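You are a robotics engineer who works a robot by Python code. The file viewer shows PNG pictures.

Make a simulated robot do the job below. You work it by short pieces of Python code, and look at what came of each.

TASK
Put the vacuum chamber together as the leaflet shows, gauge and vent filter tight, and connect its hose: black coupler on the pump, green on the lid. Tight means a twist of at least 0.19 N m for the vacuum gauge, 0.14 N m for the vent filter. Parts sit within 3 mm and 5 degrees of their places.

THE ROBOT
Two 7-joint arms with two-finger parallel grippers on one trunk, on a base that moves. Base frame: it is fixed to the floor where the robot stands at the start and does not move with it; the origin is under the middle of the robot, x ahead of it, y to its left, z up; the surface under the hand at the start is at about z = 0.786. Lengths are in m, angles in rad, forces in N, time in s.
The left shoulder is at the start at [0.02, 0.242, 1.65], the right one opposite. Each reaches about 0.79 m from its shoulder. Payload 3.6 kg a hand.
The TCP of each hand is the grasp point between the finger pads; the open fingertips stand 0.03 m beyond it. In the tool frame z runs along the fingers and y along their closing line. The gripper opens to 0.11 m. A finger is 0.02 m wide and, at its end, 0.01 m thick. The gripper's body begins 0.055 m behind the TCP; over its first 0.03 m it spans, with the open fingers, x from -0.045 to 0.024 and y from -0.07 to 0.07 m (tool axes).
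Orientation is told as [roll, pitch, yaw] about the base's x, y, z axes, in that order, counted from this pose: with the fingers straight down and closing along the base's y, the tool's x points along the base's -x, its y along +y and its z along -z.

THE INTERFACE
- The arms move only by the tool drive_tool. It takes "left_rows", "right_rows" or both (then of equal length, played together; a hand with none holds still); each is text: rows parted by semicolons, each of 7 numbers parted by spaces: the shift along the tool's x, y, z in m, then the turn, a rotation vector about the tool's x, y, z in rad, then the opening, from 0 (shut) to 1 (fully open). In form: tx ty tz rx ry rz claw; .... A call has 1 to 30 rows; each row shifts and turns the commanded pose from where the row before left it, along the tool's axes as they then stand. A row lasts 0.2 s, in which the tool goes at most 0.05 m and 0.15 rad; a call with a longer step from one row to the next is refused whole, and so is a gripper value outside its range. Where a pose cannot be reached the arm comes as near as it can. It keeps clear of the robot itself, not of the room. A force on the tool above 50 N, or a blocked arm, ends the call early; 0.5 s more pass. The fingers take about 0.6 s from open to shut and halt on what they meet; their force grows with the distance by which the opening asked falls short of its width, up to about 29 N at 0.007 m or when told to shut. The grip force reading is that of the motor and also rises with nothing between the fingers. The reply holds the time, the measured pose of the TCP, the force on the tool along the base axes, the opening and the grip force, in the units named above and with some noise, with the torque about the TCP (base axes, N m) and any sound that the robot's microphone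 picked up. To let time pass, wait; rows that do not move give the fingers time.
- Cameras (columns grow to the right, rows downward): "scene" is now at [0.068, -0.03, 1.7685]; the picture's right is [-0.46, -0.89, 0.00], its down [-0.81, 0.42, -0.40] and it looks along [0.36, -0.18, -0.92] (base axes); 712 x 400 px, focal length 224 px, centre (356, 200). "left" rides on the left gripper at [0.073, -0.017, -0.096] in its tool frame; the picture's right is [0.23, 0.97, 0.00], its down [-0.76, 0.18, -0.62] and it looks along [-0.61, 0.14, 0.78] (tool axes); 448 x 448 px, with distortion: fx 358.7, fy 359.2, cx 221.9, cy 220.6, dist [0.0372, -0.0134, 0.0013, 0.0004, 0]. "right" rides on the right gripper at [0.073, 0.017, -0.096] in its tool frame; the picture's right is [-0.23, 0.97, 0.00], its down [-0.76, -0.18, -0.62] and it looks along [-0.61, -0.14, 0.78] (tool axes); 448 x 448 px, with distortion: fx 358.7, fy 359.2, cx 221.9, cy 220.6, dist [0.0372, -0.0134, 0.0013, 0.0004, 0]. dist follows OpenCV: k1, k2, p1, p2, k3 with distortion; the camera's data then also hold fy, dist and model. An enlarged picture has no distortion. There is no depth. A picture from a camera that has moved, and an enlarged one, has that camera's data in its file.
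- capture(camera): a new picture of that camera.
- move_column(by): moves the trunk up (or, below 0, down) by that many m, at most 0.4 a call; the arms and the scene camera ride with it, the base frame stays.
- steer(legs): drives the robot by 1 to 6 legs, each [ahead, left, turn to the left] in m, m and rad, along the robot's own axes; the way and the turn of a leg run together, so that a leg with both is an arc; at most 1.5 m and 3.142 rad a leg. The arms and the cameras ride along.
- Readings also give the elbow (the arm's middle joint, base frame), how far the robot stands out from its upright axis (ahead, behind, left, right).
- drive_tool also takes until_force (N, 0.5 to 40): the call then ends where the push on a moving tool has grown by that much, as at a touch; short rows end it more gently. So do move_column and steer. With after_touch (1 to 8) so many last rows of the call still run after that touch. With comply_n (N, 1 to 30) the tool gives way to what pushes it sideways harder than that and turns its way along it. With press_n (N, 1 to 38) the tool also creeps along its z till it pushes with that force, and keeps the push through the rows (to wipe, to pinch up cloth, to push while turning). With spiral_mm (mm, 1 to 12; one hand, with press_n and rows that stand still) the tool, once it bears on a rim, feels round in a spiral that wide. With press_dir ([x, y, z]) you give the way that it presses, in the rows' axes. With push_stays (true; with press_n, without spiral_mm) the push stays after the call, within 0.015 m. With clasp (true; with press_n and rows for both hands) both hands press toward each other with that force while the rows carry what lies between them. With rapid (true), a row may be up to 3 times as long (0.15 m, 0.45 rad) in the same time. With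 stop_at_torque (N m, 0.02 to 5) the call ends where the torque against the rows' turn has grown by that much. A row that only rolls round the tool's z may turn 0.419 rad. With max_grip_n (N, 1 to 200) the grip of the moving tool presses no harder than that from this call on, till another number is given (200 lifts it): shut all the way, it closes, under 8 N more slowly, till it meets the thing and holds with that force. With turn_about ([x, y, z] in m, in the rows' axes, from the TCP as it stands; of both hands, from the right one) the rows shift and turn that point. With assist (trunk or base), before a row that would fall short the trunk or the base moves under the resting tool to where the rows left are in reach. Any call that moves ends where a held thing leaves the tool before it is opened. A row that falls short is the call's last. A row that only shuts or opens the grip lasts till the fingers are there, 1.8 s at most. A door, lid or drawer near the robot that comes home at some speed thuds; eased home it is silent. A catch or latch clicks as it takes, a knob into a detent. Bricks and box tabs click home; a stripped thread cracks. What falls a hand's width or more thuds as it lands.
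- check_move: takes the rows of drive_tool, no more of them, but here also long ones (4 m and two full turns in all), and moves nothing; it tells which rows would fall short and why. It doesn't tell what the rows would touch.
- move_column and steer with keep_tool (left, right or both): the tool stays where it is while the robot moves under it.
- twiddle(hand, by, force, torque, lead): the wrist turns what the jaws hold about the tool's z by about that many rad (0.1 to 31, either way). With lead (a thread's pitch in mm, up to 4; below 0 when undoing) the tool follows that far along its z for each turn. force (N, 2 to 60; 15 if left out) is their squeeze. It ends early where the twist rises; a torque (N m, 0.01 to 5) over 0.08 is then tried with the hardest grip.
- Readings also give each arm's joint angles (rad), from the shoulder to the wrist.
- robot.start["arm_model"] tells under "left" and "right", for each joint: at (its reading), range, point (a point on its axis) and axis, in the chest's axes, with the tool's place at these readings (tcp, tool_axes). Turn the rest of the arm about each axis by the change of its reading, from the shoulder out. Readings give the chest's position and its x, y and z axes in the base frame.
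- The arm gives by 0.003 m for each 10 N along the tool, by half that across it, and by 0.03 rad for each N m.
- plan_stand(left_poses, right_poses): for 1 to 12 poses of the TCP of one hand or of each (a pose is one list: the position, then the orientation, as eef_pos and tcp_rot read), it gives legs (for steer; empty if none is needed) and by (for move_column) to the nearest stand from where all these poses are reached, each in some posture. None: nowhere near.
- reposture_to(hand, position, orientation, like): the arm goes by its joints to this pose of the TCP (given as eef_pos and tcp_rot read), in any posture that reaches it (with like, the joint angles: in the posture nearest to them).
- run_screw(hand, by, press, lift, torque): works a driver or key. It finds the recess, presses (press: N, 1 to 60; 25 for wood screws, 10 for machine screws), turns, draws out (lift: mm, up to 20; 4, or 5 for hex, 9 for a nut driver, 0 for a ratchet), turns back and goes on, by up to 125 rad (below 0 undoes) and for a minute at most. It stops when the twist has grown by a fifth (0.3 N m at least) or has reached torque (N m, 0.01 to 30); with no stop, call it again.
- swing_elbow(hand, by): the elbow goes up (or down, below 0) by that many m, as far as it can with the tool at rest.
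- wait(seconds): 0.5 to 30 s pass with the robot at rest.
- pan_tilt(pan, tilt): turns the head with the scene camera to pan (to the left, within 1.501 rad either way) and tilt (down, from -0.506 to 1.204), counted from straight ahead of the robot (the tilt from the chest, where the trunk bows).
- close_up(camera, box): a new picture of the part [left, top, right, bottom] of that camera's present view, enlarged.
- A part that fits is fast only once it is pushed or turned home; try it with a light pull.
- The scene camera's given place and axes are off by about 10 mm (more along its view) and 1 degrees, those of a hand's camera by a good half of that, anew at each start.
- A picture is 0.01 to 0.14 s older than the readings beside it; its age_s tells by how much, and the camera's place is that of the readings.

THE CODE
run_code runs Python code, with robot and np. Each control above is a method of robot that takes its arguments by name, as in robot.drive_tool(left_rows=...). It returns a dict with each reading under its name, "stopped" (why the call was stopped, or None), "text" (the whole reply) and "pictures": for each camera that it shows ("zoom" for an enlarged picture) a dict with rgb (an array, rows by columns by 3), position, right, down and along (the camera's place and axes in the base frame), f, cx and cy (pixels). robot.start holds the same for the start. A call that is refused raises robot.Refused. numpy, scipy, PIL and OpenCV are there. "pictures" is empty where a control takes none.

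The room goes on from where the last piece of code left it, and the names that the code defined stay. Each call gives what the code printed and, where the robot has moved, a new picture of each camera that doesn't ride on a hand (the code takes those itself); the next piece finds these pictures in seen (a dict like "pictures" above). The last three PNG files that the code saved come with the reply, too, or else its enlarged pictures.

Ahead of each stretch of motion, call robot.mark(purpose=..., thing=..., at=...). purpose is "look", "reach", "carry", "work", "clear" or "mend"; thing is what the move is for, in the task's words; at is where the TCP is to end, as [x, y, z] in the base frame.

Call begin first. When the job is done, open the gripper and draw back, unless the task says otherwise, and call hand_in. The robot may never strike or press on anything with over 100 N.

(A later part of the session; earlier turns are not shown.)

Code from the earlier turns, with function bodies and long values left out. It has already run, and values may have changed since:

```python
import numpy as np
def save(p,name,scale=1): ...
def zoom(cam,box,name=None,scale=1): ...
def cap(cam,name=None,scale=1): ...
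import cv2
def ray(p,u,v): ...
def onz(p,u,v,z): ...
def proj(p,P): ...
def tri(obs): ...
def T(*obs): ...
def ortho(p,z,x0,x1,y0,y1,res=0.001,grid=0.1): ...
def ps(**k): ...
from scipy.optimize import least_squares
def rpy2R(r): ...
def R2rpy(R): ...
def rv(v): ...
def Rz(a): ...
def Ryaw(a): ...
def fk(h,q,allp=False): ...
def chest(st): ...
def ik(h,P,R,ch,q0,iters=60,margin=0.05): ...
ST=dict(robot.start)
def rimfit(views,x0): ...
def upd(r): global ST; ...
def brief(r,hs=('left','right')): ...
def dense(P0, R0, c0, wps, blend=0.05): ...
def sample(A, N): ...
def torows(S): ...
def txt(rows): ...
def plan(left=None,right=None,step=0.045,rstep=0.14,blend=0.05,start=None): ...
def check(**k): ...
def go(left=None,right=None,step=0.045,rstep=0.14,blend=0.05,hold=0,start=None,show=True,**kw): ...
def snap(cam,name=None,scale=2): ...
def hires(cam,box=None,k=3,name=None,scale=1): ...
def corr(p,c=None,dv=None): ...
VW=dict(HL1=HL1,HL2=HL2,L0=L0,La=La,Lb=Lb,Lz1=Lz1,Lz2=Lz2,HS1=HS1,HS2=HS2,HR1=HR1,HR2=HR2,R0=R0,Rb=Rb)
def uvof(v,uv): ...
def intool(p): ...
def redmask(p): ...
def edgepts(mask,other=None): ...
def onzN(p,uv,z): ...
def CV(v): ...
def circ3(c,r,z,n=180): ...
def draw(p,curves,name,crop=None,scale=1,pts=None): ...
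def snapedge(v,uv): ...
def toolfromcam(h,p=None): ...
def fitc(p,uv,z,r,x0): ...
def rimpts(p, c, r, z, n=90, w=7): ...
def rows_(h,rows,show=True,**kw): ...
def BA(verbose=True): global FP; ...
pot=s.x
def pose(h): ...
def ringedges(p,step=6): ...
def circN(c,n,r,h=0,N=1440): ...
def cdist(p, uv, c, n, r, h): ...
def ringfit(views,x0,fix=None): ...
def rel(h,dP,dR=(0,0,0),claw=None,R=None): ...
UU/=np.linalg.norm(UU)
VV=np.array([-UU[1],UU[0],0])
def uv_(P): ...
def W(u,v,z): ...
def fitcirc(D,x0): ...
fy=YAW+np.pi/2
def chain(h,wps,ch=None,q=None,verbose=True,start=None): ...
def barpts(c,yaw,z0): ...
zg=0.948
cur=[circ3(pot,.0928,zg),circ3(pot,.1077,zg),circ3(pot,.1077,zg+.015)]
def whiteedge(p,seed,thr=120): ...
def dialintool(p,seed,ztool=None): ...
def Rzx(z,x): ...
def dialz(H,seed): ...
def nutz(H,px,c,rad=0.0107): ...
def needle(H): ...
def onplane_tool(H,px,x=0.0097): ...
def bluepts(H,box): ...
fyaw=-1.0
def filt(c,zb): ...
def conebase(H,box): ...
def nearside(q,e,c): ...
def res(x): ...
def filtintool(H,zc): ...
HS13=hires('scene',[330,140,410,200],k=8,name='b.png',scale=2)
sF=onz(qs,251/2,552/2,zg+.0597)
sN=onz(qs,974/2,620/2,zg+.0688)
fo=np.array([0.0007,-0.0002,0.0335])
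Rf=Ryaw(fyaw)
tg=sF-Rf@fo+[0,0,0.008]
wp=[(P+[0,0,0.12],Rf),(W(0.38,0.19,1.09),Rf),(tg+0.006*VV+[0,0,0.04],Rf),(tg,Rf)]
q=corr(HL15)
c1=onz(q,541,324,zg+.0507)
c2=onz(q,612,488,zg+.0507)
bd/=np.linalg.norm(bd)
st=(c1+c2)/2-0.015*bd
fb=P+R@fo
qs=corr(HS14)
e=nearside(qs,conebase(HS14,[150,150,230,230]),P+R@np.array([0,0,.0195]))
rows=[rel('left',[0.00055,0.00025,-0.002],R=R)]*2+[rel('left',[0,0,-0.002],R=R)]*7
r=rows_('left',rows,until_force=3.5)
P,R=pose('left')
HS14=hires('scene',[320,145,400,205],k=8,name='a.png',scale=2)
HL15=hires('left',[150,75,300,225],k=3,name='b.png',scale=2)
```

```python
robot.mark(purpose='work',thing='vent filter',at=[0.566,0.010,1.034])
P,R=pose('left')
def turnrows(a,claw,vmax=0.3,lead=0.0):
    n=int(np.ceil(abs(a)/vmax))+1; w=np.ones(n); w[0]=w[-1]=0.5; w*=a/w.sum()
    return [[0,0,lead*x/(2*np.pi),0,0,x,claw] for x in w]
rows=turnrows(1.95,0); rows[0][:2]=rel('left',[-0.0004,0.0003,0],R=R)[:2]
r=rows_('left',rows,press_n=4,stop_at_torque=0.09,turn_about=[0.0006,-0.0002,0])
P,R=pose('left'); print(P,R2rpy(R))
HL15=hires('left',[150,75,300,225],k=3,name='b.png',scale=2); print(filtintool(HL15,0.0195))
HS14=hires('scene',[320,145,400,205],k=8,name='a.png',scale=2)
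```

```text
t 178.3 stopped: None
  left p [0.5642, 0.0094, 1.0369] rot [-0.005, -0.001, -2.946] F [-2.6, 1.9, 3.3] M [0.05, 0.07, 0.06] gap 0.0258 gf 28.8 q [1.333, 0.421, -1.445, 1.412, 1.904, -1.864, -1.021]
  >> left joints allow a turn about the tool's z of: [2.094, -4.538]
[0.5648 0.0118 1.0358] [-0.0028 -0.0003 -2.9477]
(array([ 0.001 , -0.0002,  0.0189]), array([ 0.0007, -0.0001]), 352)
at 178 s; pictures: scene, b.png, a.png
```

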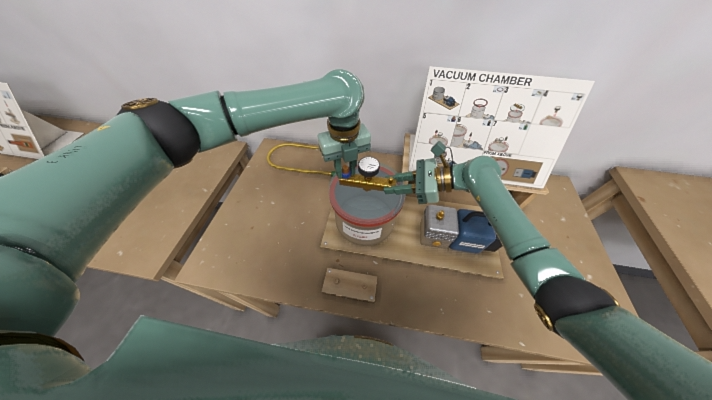

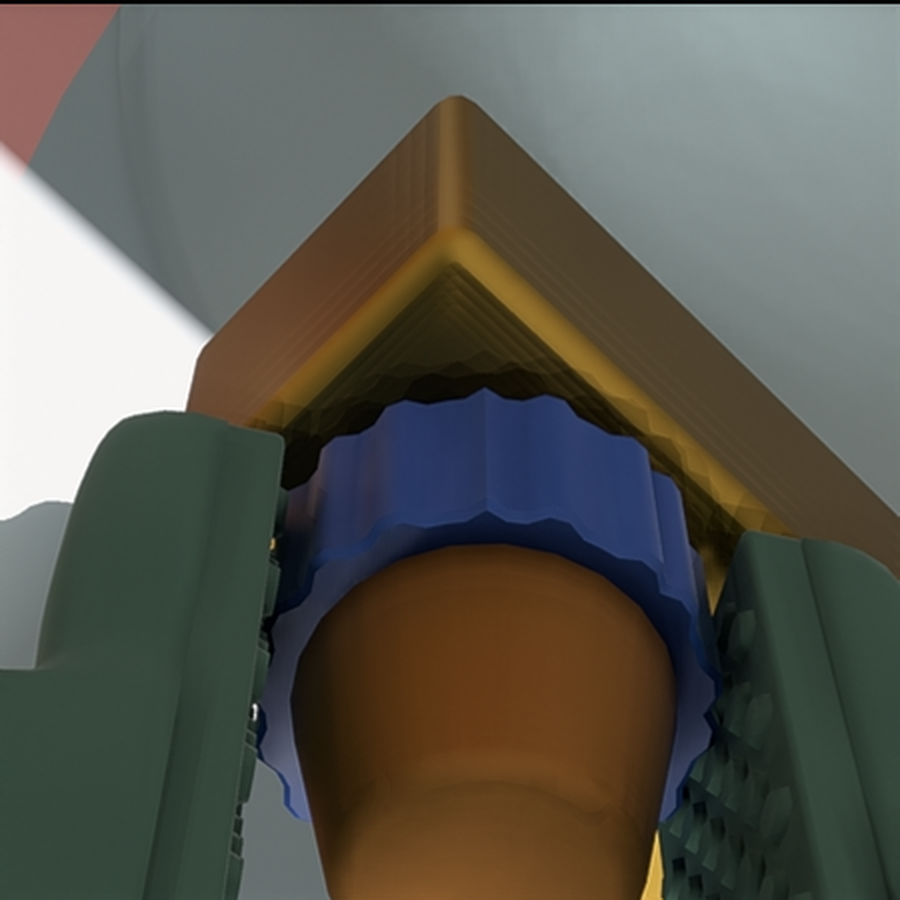

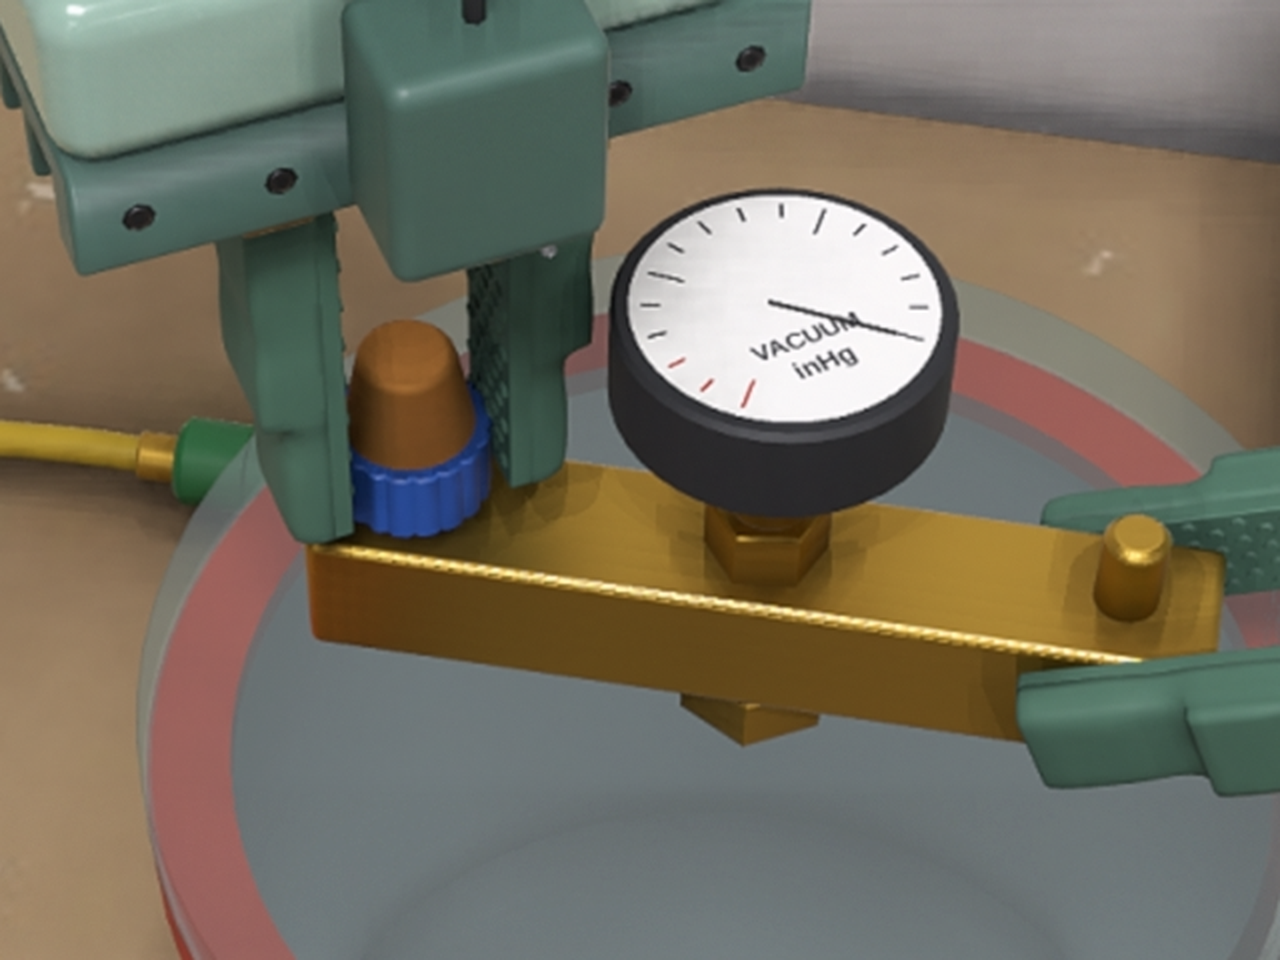

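```python
def conez():
    H=hires('scene',[330,160,360,190],k=8); q=corr(H); a=H['rgb'].astype(float)
    m=(a[...,0]>a[...,2]*2.2)&(a[...,1]<a[...,0]*0.62)&(a[...,0]>50)
    m=cv2.morphologyEx(m.astype(np.uint8),cv2.MORPH_OPEN,np.ones((5,5)))
    n,lab,st,ce=cv2.connectedComponentsWithStats(m); p0=proj(q,[sF[0],sF[1],1.025])[0]
    i=min(range(1,n),key=lambda i:np.linalg.norm(ce[i]-p0)+(1e3 if st[i,4]<500 else 0))
    o,d=ray(q,*ce[i]); t=(uv_(sF)[0]-uv_(o)[0])/uv_(d)[0]
    return round(float((o+t*d)[2]),4),int(st[i,4])
def centre():
    H=zoom('left',[150,75,300,225]); H['cam']='left'
    f,f2,n=filtintool(H,0.019); return f,f2
TOT=1.95; print(conez())
def back(a=2.0,dz=0.0):
    r=rows_('left',[[0,0,dz,0,0,0,0.30]],show=False)
    f,f2=centre(); 
    rows=turnrows(-a,0.30,vmax=0.4); rows[0][0]=float(np.clip(f2[0],-.001,.001))*0.7; rows[0][1]=float(np.clip(f2[1],-.001,.001))*0.7
    r=rows_('left',rows,show=False)
    f,f2=centre(); print(' open: yaw %.2f'%ST['left_tcp_rot'][2],'filter',f,f2,'z',ST['left_eef_pos'][2],'F',ST['left_contact_force'])
    return f2
def stroke(f2,a=2.0,vmax=0.3,grip=12,tq=0.08):
    global TOT
    y0=R2rpy(pose('left')[1])[2]
    r=rows_('left',[[float(np.clip(f2[0],-.001,.001))*0.7,float(np.clip(f2[1],-.001,.001))*0.7,0,0,0,0,0]],show=False,max_grip_n=grip)
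    r=rows_('left',turnrows(a,0,vmax=vmax,lead=0.00094),show=False,stop_at_torque=tq)
    y1=R2rpy(pose('left')[1])[2]; TOT+=(y0-y1)%(2*np.pi)
    print('t',r['t'],'turned %.2f'%TOT,'yaw %.2f'%y1,'z',r['left_eef_pos'][2],'F',r['left_contact_force'],'M',r['left_ft_torque'],'gap',r['left_finger_gap'],r['left_gripper_force'],'cone',conez(),r['stopped'],[l for l in r['text'].split('\n') if 'sound' in l or 'hear' in l])
    return r
f2=back(2.0,dz=-0.001); r=stroke(f2)
f2=back(2.0); r=stroke(f2)
HL15=hires('left',[150,75,300,225],k=3,name='b.png',scale=2)
HS14=hires('scene',[320,145,400,205],k=8,name='a.png',scale=2)
```

```text
(0.9713, 903)
 open: yaw -0.95 filter [ 0.0005 -0.0003  0.0186] [ 0.0003 -0.0002] z 1.037 F [-0.4, 0.1, -0.3]
t 183.6 turned 3.95 yaw -2.95 z 1.037 F [-1.7, 1.2, 0.7] M [0.0, 0.01, 0.03] gap 0.026 11.0 cone (0.9707, 925) None []
 open: yaw -0.95 filter [-0.0005  0.0001  0.0192] [-0.0004  0.0001] z 1.0377 F [-0.3, -0.8, -0.7]
t 189.1 turned 5.96 yaw -2.95 z 1.0353 F [3.6, -0.6, -1.0] M [-0.04, -0.05, 0.04] gap 0.0256 10.4 cone (0.978, 72) None []
at 189 s; pictures: scene, b.png, a.png
```

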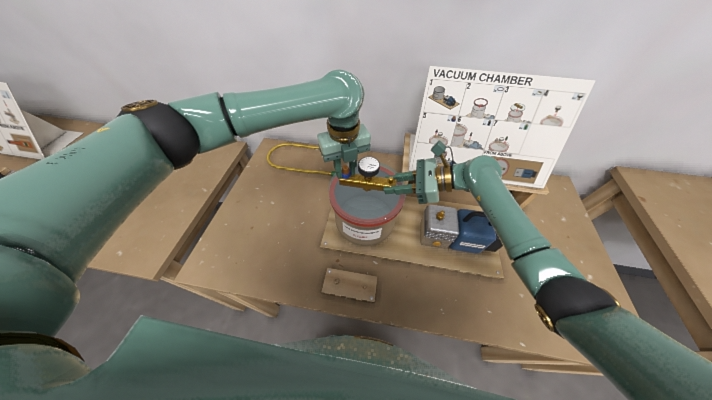

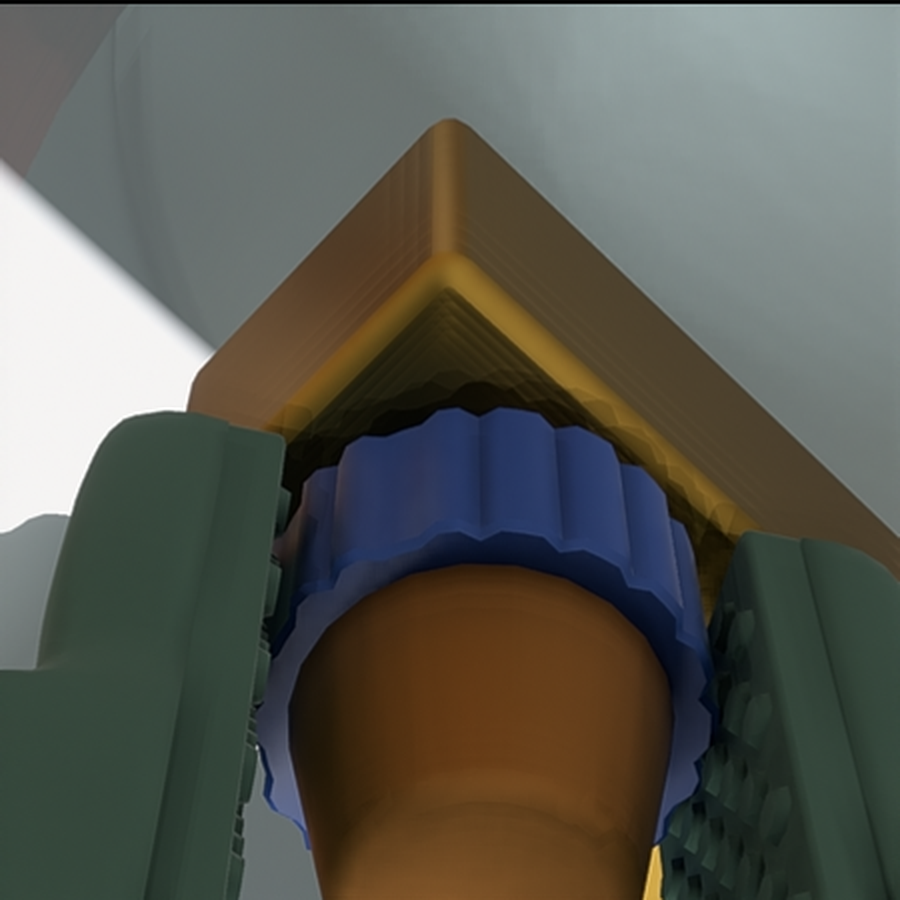

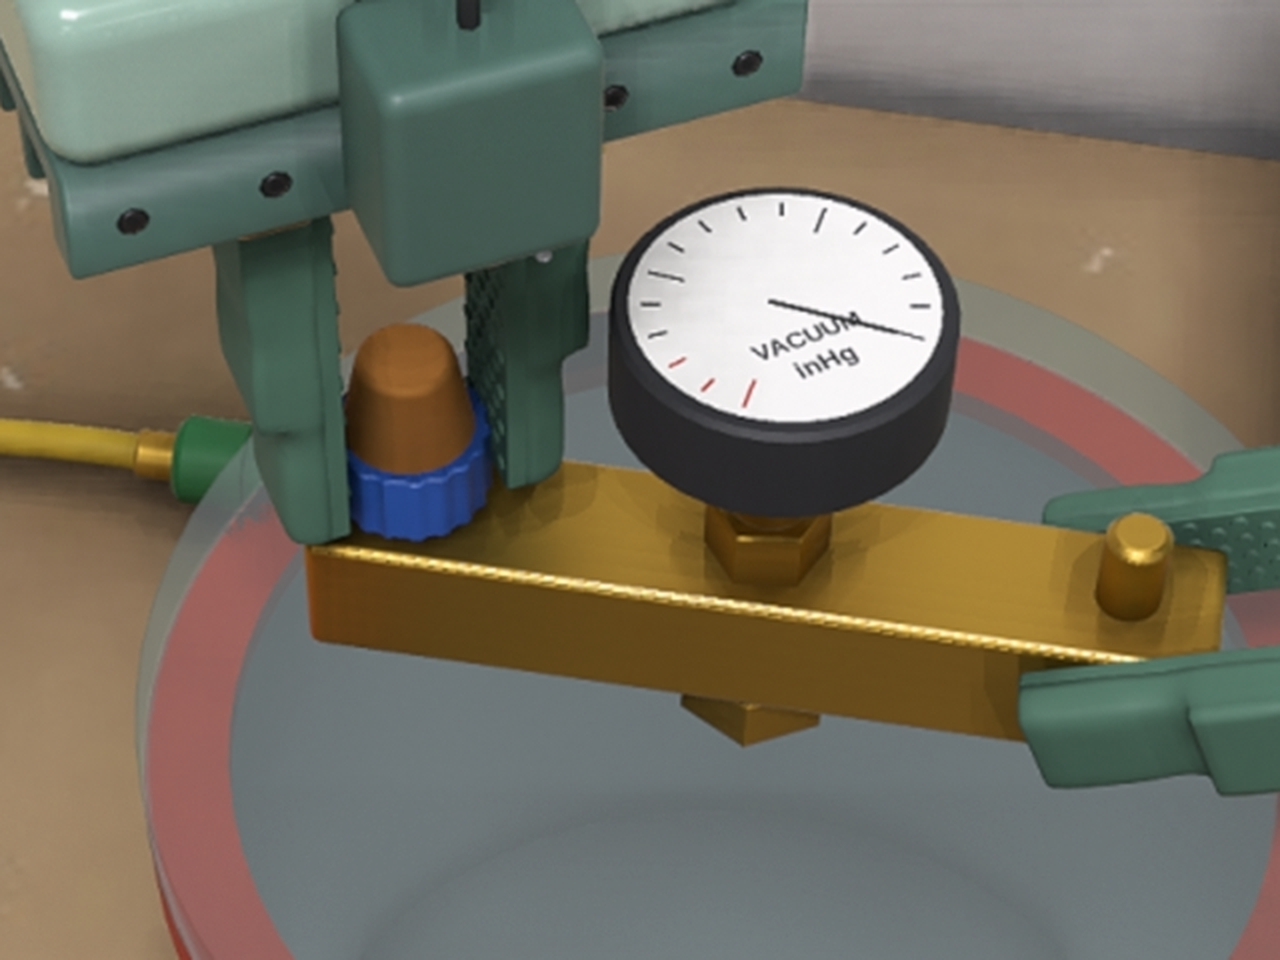

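```python
def conez():
    H=hires('scene',[335,158,357,182],k=8); q=corr(H); a=cv2.GaussianBlur(H['rgb'],(0,0),1).astype(float)
    m=(a[...,1]<a[...,0]*0.63)&(a[...,2]<a[...,0]*0.42)&(a[...,0]>60)
    u0=int(round(proj(q,[sF[0],sF[1],1.034])[0][0])); col=m[:,u0-4:u0+5]
    v=np.mean([np.argmax(col[:,i]) for i in range(9)])
    o,d=ray(q,u0,v); t=(uv_(sF)[0]+0.006-uv_(o)[0])/uv_(d)[0]
    return round(float((o+t*d)[2]),4)
def back(a=2.0,dz=0.0):
    r=rows_('left',[[0,0,dz,0,0,0,0.30]],show=False)
    f,f2=centre(); 
    rows=turnrows(-a,0.30,vmax=0.4); rows[0][0]=float(np.clip(f2[0],-.001,.001))*0.4; rows[0][1]=float(np.clip(f2[1],-.001,.001))*0.4
    r=rows_('left',rows,show=False)
    f,f2=centre(); print(' open: yaw %.2f'%ST['left_tcp_rot'][2],'filter',f,f2,'z',ST['left_eef_pos'][2],'F',ST['left_contact_force'])
    return f2
def stroke(f2,a=2.0,vmax=0.3,grip=12,tq=0.08,lead=0.0012):
    global TOT
    y0=R2rpy(pose('left')[1])[2]
    r=rows_('left',[[0,0,0,0,0,0,0]],show=False,max_grip_n=grip)
    r=rows_('left',turnrows(a,0,vmax=vmax,lead=lead),show=False,stop_at_torque=tq)
    y1=R2rpy(pose('left')[1])[2]; TOT+=(y0-y1)%(2*np.pi)
    print('t',r['t'],'turned %.2f'%TOT,'yaw %.2f'%y1,'z',r['left_eef_pos'][2],'F',r['left_contact_force'],'M',r['left_ft_torque'],'gap',r['left_finger_gap'],r['left_gripper_force'],'cone',conez(),r['stopped'],[l for l in r['text'].split('\n') if 'sound' in l or 'hear' in l])
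    return r
print(conez())
for i in range(4):
    f2=back(2.0); r=stroke(f2)
    if r['stopped']: break
HL15=hires('left',[150,75,300,225],k=3,name='b.png',scale=2)
HS14=hires('scene',[320,145,400,205],k=8,name='a.png',scale=2)
```

```text
1.016
 open: yaw -0.95 filter [-0.0014  0.0003  0.0204] [-0.0006  0.0001] z 1.0381 F [-0.2, -0.8, 0.0]
t 194.3 turned 7.96 yaw -2.95 z 1.0361 F [2.9, 0.7, -0.1] M [-0.07, 0.0, 0.01] gap 0.0253 11.0 cone 1.0153 None []
 open: yaw -0.95 filter [-0.0004 -0.0008  0.0209] [ 0.0006 -0.001 ] z 1.0369 F [-0.2, -0.1, 0.4]
t 199.9 turned 9.96 yaw -2.95 z 1.0363 F [-3.0, 0.1, 2.0] M [-0.01, 0.05, 0.03] gap 0.0256 11.3 cone 1.0506 None []
 open: yaw -0.95 filter [-0.0005 -0.0003  0.0193] [-0.0004 -0.0003] z 1.0361 F [0.6, 0.1, -0.4]
t 205.1 turned 11.97 yaw -2.95 z 1.0369 F [1.2, -0.1, 0.3] M [-0.01, -0.03, 0.04] gap 0.0253 10.8 cone 1.0125 None []
 open: yaw -0.95 filter [ 0.0002 -0.0006  0.0194] [ 0.0004 -0.0006] z 1.0336 F [-1.0, 0.5, 0.3]
t 210.2 turned 13.97 yaw -2.95 z 1.0354 F [1.1, -0.7, 1.7] M [0.0, -0.03, 0.03] gap 0.0253 10.6 cone 1.0143 None []
at 210 s; pictures: scene, b.png, a.png
```

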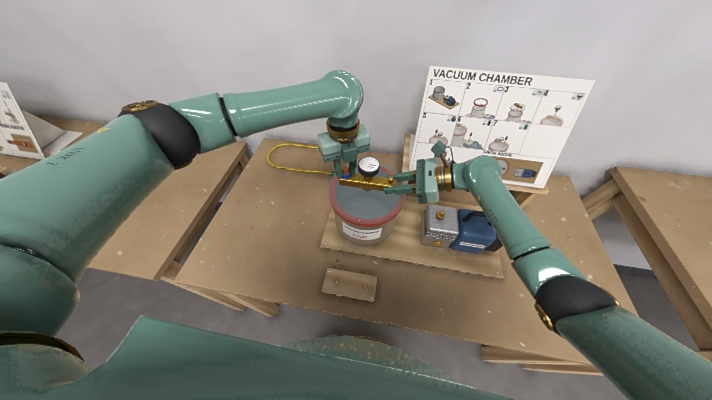

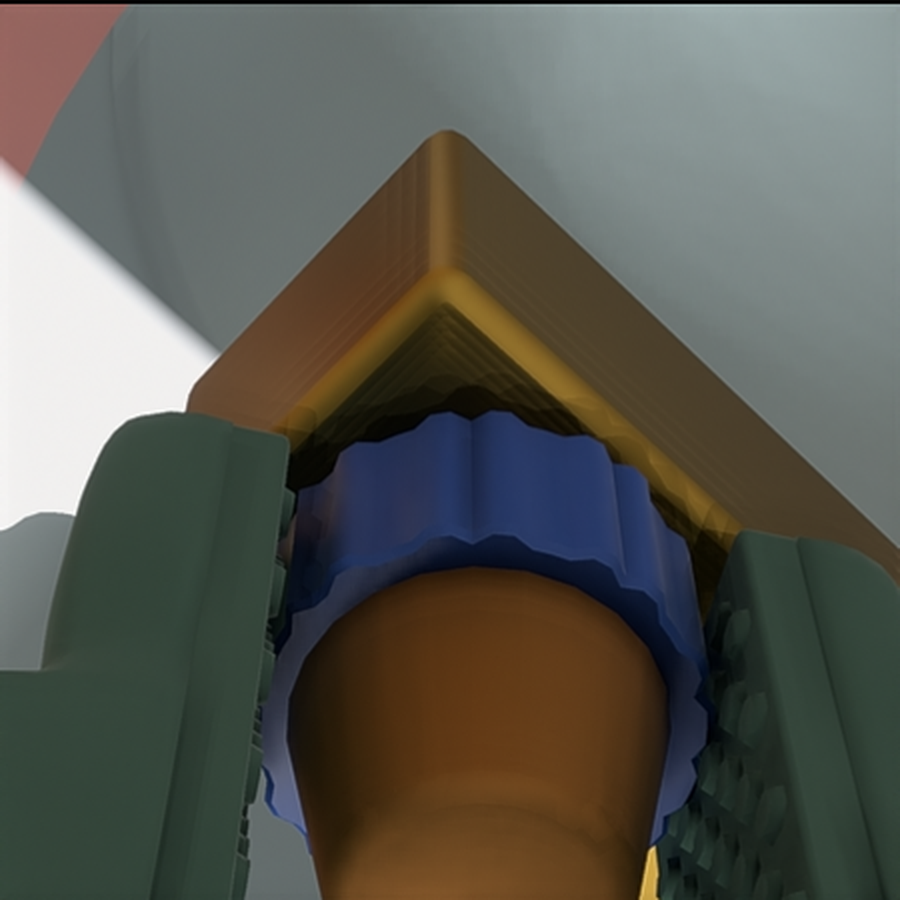

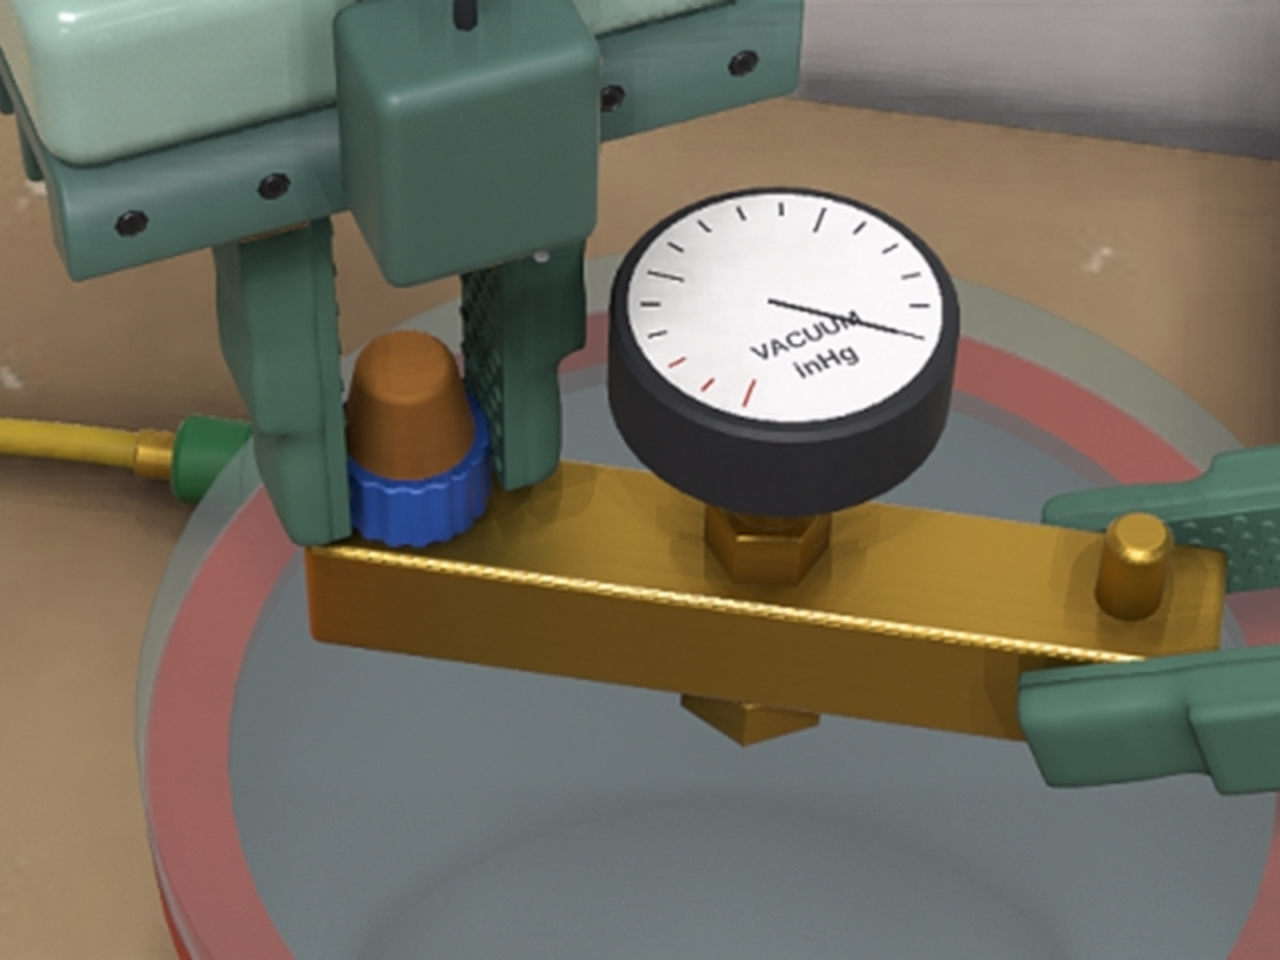

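```python
for i in range(4):
    f2=back(2.0,dz=0.0003); r=stroke(f2,vmax=0.22)
    if r['stopped']: break
HL15=hires('left',[150,75,300,225],k=3,name='b.png',scale=2)
HS14=hires('scene',[320,145,400,205],k=8,name='a.png',scale=2)
```

```text
open: yaw -0.95 filter [ 0.0003 -0.0005  0.0193] [ 0.0005 -0.0006] z 1.034 F [0.0, 0.5, -0.2]
t 215.9 turned 15.98 yaw -2.95 z 1.0341 F [-2.3, -2.4, 1.4] M [0.04, 0.09, 0.04] gap 0.0252 10.8 cone 1.0288 None []
 open: yaw -0.95 filter [-0.0002 -0.0003  0.0188] [-0.0003 -0.0003] z 1.0336 F [-0.5, 0.2, 0.0]
t 222.0 turned 17.98 yaw -2.95 z 1.0336 F [1.0, 0.0, -0.2] M [-0.03, -0.03, 0.03] gap 0.0251 10.8 cone 1.0183 None []
 open: yaw -0.95 filter [-0.0002 -0.0006  0.02  ] [ 0.0003 -0.0007] z 1.0352 F [-0.1, 0.0, 0.6]
t 227.7 turned 19.99 yaw -2.95 z 1.0349 F [-2.6, 0.0, -1.1] M [-0.03, 0.0, 0.03] gap 0.0255 10.6 cone 1.0343 None []
 open: yaw -0.95 filter [-0.0005 -0.0014  0.0196] [-0.0001 -0.0014] z 1.0347 F [-0.1, -0.1, -0.3]
t 233.5 turned 22.00 yaw -2.96 z 1.0341 F [0.7, -0.5, -1.1] M [-0.05, -0.01, 0.02] gap 0.0253 10.2 cone 1.0347 None []
at 233 s; pictures: scene, b.png, a.png
```

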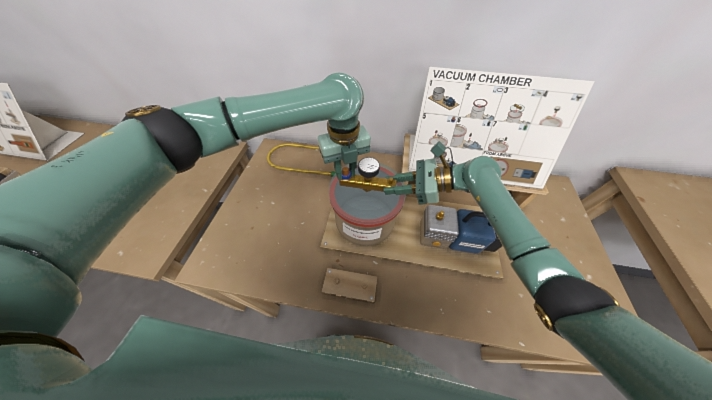

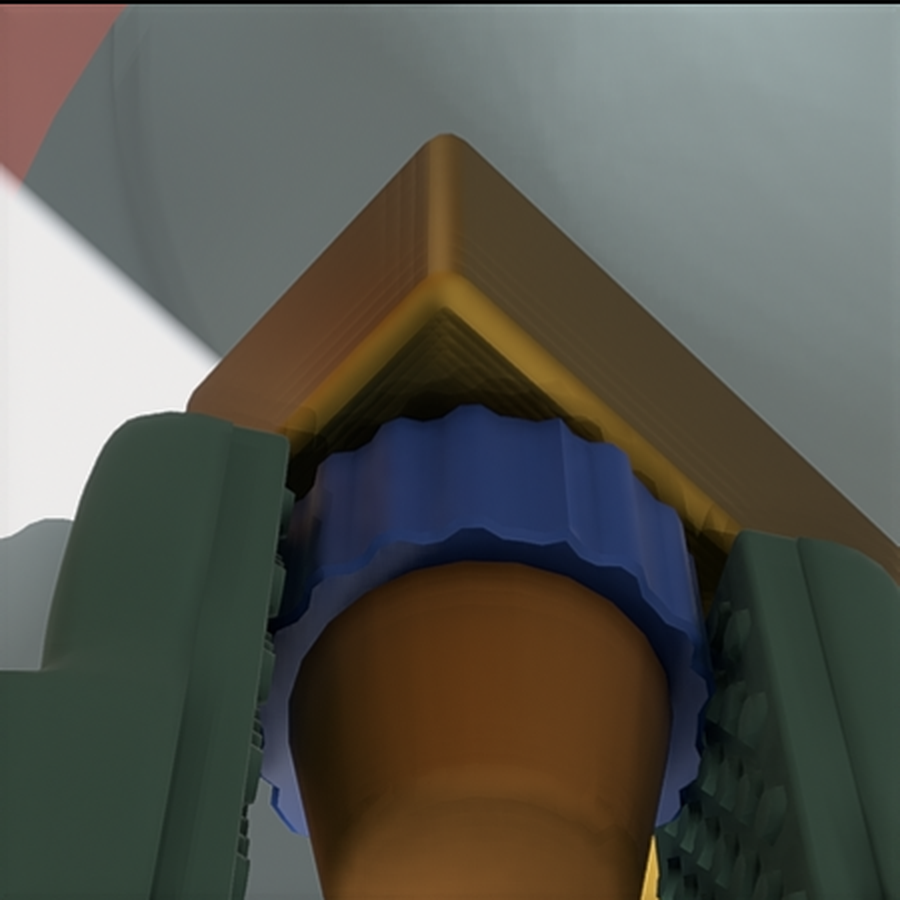

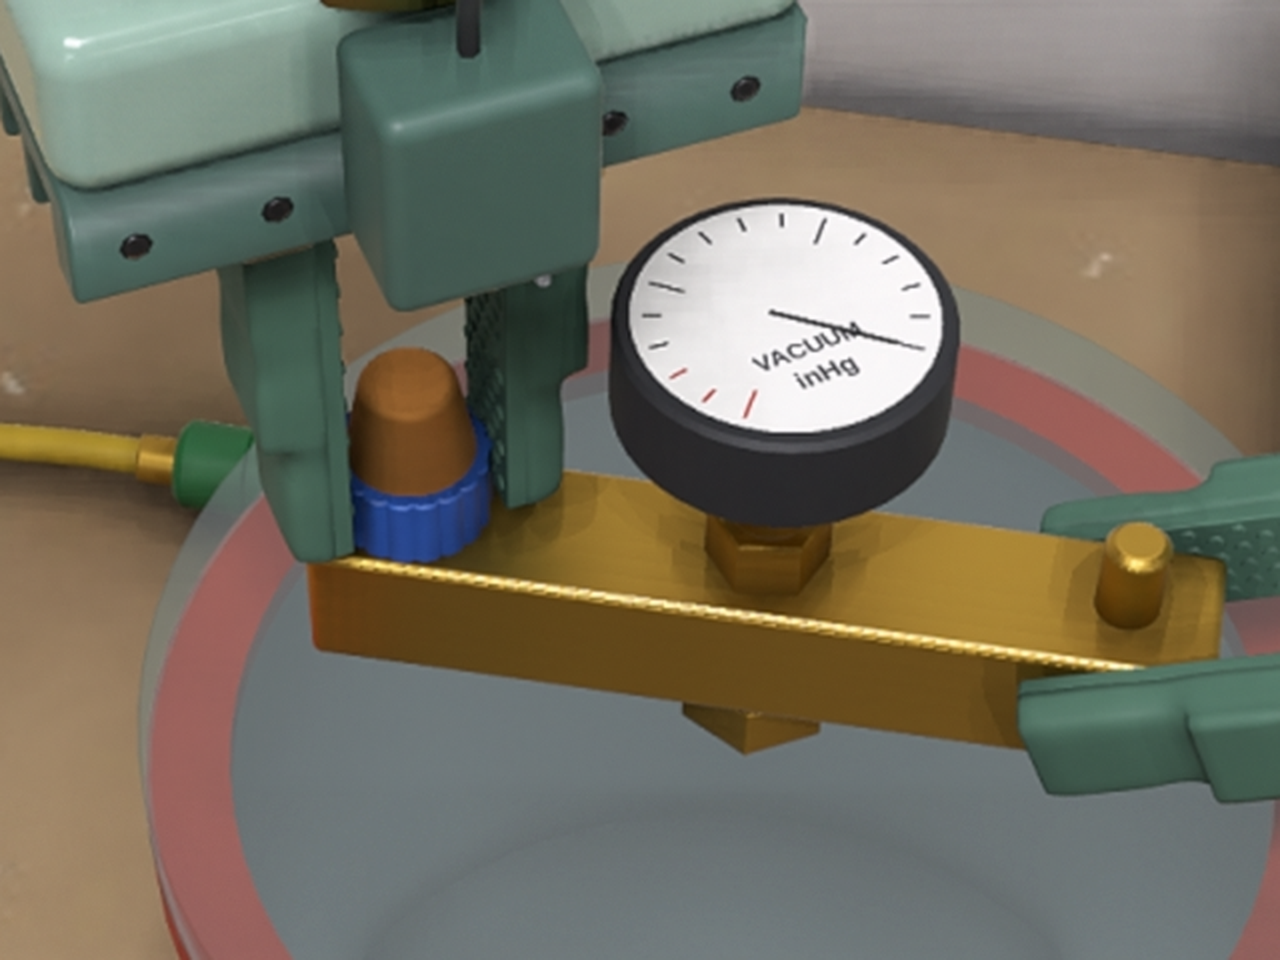

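```python
for i in range(3):
    f2=back(2.0,dz=0.0); r=stroke(f2,vmax=0.16,tq=0.07)
    if r['stopped']: break
print(r['text'])
HL15=hires('left',[150,75,300,225],k=3,name='b.png',scale=2)
HS14=hires('scene',[320,145,400,205],k=8,name='a.png',scale=2)
```

```text
open: yaw -0.95 filter [-0.0003  0.0007  0.0198] [0.0001 0.0006] z 1.0332 F [0.0, 0.9, 0.4]
t 240.1 turned 23.99 yaw -2.95 z 1.0335 F [1.6, -0.4, -0.3] M [-0.01, -0.06, 0.02] gap 0.0255 10.9 cone 1.027 None []
 open: yaw -0.95 filter [ 0.0004 -0.0003  0.0195] [ 0.0007 -0.0004] z 1.033 F [0.1, 0.3, 0.1]
t 246.4 turned 25.86 yaw -2.81 z 1.0334 F [-1.3, 0.8, 0.9] M [0.04, -0.01, -0.1] gap 0.0253 10.9 cone 1.0611 stopped in row 14 (left hand): the torque grew by the amount asked; the commanded pose is now the measured one []
t: 246.4
left_eef_pos: [0.5654, 0.0098, 1.0334]
left_tcp_rot: [-0.004, -0.005, -2.814]
left_contact_force: [-1.3, 0.8, 0.9]
left_ft_torque: [0.04, -0.01, -0.1]
left_finger_gap: 0.0253
left_gripper_force: 10.9
left_joint angles: [1.318, 0.419, -1.435, 1.405, 1.892, -1.864, -0.894]
left_elbow: [0.4704, 0.2822, 1.2425]
right_eef_pos: [0.5191, -0.1165, 0.9967]
right_tcp_rot: [-0.002, 1.184, -1.918]
right_contact_force: [-2.0, -0.8, 0.9]
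right_ft_torque: [0.09, 0.07, 0.19]
right_finger_gap: 0.028
right_gripper_force: 29.1
right_joint angles: [0.67, 0.199, -0.557, 1.117, 2.03, -1.456, 2.155]
right_elbow: [0.1719, -0.2802, 1.0903]
left joints allow a turn about the tool's z of: [2.094, -4.363]
trunk travel left (down, up): [-0.442, 0.322]
robot x, y, heading: [0.0482, 0.0769, -0.358]
stands out: [0.577, 0.299, 0.412, 0.361]
chest position: [0.0642, 0.0662, 1.3288]
chest axes: [[0.9367, -0.3465, -0.0508], [0.347, 0.9379, 0.0001], [0.0476, -0.0177, 0.9987]]
head pan, tilt: [0.199, 0.951]
stopped in row 14 (left hand): the torque grew by the amount asked; the commanded pose is now the measured one
at 246 s; pictures: scene, b.png, a.png
```

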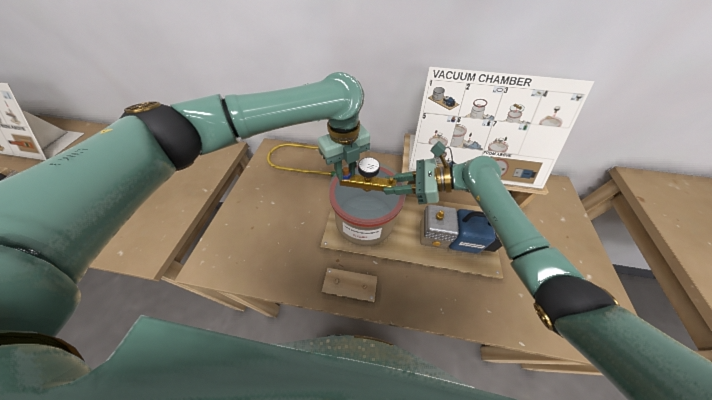

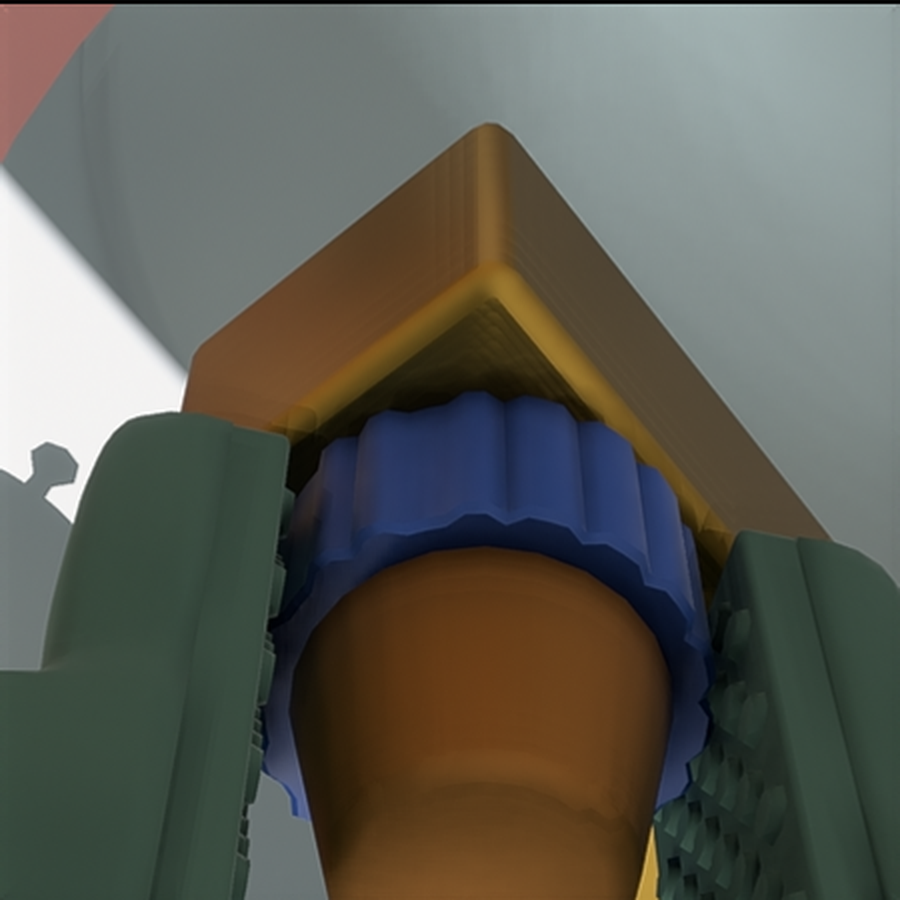

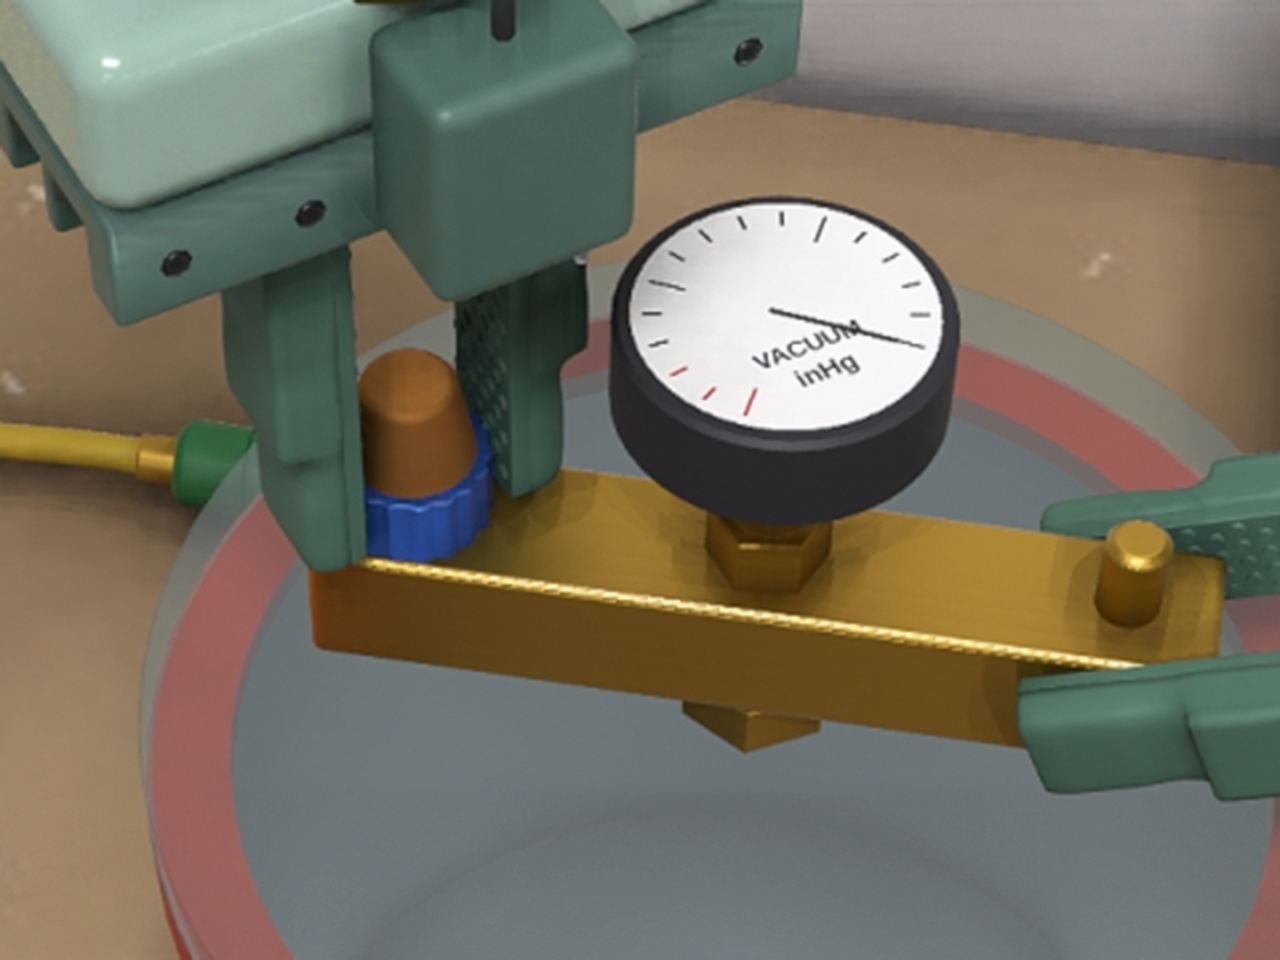

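```python
r=rows_('left',[[0,0,0,0,0,0.004,0],[0,0,0,0,0,0,0]],max_grip_n=200,show=False); print(r['left_ft_torque'],r['left_gripper_force'])
for i in range(14):
    m=ST['left_ft_torque'][2]; a=float(np.clip((0.24-m)*0.11,0.008,0.025))
    r=rows_('left',[[0,0,0,0,0,a/2,0]]*2+[[0,0,0,0,0,0,0]],show=False)
    print(r['t'],'%.3f'%a,r['left_tcp_rot'][2],'M',r['left_ft_torque'],'F',r['left_contact_force'],'Mr',r['right_ft_torque'],[l for l in r['text'].split('\n') if 'sound' in l or 'hear' in l or 'crack' in l])
    if r['left_ft_torque'][2]>=0.21: break
HL15=hires('left',[150,75,300,225],k=3,name='b.png',scale=2)
```

```text
[-0.01, -0.03, -0.07] 27.7
247.7 0.025 -2.834 M [0.03, 0.04, 0.09] F [2.6, -0.6, -0.2] Mr [-0.22, -0.07, -0.35] []
248.9 0.017 -2.85 M [0.03, -0.01, 0.13] F [-3.8, -0.3, 0.2] Mr [-0.19, -0.11, -0.36] []
249.6 0.012 -2.867 M [-0.01, -0.04, 0.12] F [-3.2, 1.4, -1.1] Mr [-0.27, 0.03, -0.39] []
250.3 0.013 -2.875 M [-0.02, 0.0, 0.15] F [-1.8, 0.5, 0.4] Mr [0.07, 0.03, 0.09] []
251.2 0.010 -2.886 M [0.01, 0.03, 0.13] F [-1.5, 0.3, -0.1] Mr [0.06, 0.02, 0.01] []
251.9 0.012 -2.903 M [0.03, 0.02, 0.17] F [-1.2, 0.3, 1.1] Mr [0.23, -0.08, 0.12] []
252.6 0.008 -2.905 M [-0.02, -0.01, 0.15] F [-1.3, 1.0, 0.6] Mr [-0.04, -0.02, -0.09] []
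253.3 0.010 -2.912 M [0.01, -0.06, 0.15] F [-2.0, 0.5, 0.9] Mr [-0.07, -0.01, -0.07] []
254.0 0.010 -2.931 M [0.0, -0.04, 0.17] F [-1.1, 0.6, -0.1] Mr [0.0, 0.01, -0.09] []
254.7 0.008 -2.933 M [0.0, -0.01, 0.18] F [-0.7, -2.4, 0.2] Mr [-0.14, -0.01, -0.1] []
255.6 0.008 -2.938 M [-0.01, -0.01, 0.15] F [-2.1, -0.8, 0.7] Mr [-0.01, 0.0, -0.03] []
256.2 0.010 -2.951 M [-0.02, 0.01, 0.19] F [-0.5, -0.8, 0.1] Mr [-0.14, -0.05, -0.35] []
257.0 0.008 -2.956 M [-0.01, 0.0, 0.22] F [-2.2, 0.4, -0.2] Mr [-0.06, 0.01, -0.05] []
at 257 s; pictures: scene, b.png
```

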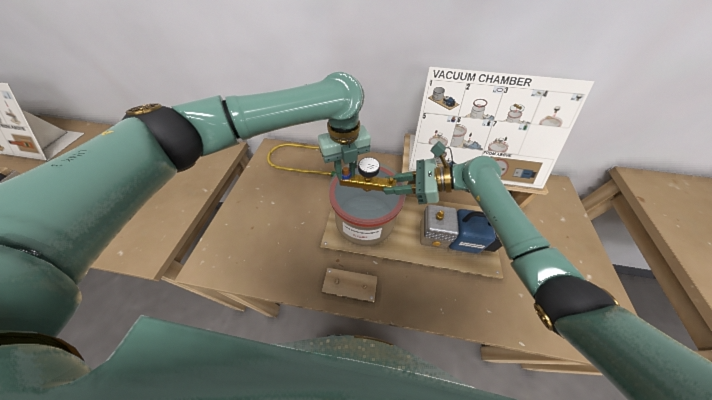

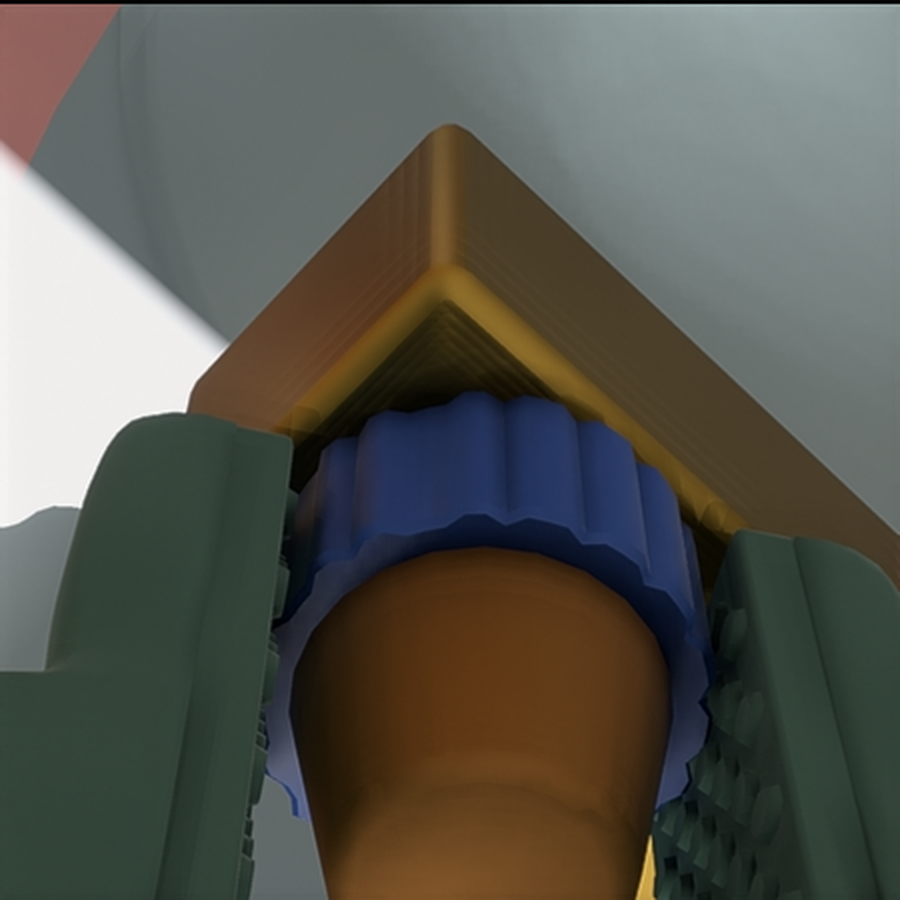

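```python
r=rows_('left',[[0,0,0,0,0,0.015,0]]*3+[[0,0,0,0,0,0,0]]*2); print(r['text'])
HS15=hires('scene',[305,135,435,230],k=6); VW['HS15']=HS15
draw(corr(HS15),cur+barpts(pot,fy,zg)[:2],'a.png',scale=2)
```

```text
t 258.1 stopped: None
  left p [0.5657, 0.0097, 1.0334] rot [-0.004, -0.007, -3.004] F [-2.0, -0.2, 1.0] M [-0.02, -0.06, 0.23] gap 0.0248 gf 27.4 q [1.304, 0.415, -1.412, 1.403, 1.887, -1.883, -1.08]
  >> left joints allow a turn about the tool's z of: [1.92, -4.538]
t: 258.1
left_eef_pos: [0.5657, 0.0097, 1.0334]
left_tcp_rot: [-0.004, -0.007, -3.004]
left_contact_force: [-2.0, -0.2, 1.0]
left_mean force: [-1.03, -0.24, -0.03]
left_ft_torque: [-0.02, -0.06, 0.23]
left_finger_gap: 0.0248
left_gripper_force: 27.4
left_joint angles: [1.304, 0.415, -1.412, 1.403, 1.887, -1.883, -1.08]
left_elbow: [0.4689, 0.2825, 1.2358]
right_eef_pos: [0.5192, -0.1164, 0.9966]
right_tcp_rot: [-0.001, 1.182, -1.918]
right_contact_force: [-2.0, 0.4, 1.9]
right_mean force: [-1.21, 0.25, 1.57]
right_ft_torque: [-0.05, -0.02, -0.09]
right_finger_gap: 0.028
right_gripper_force: 29.1
right_joint angles: [0.67, 0.199, -0.557, 1.119, 2.026, -1.452, 2.157]
right_elbow: [0.1728, -0.2806, 1.0892]
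left joints allow a turn about the tool's z of: [1.92, -4.538]
trunk travel left (down, up): [-0.442, 0.322]
robot x, y, heading: [0.0482, 0.0769, -0.358]
stands out: [0.59, 0.299, 0.412, 0.361]
chest position: [0.0644, 0.0663, 1.3273]
chest axes: [[0.9367, -0.3466, -0.0509], [0.347, 0.9379, 0.0], [0.0477, -0.0176, 0.9987]]
head pan, tilt: [0.199, 0.951]
at 258 s; pictures: scene, a.png
```

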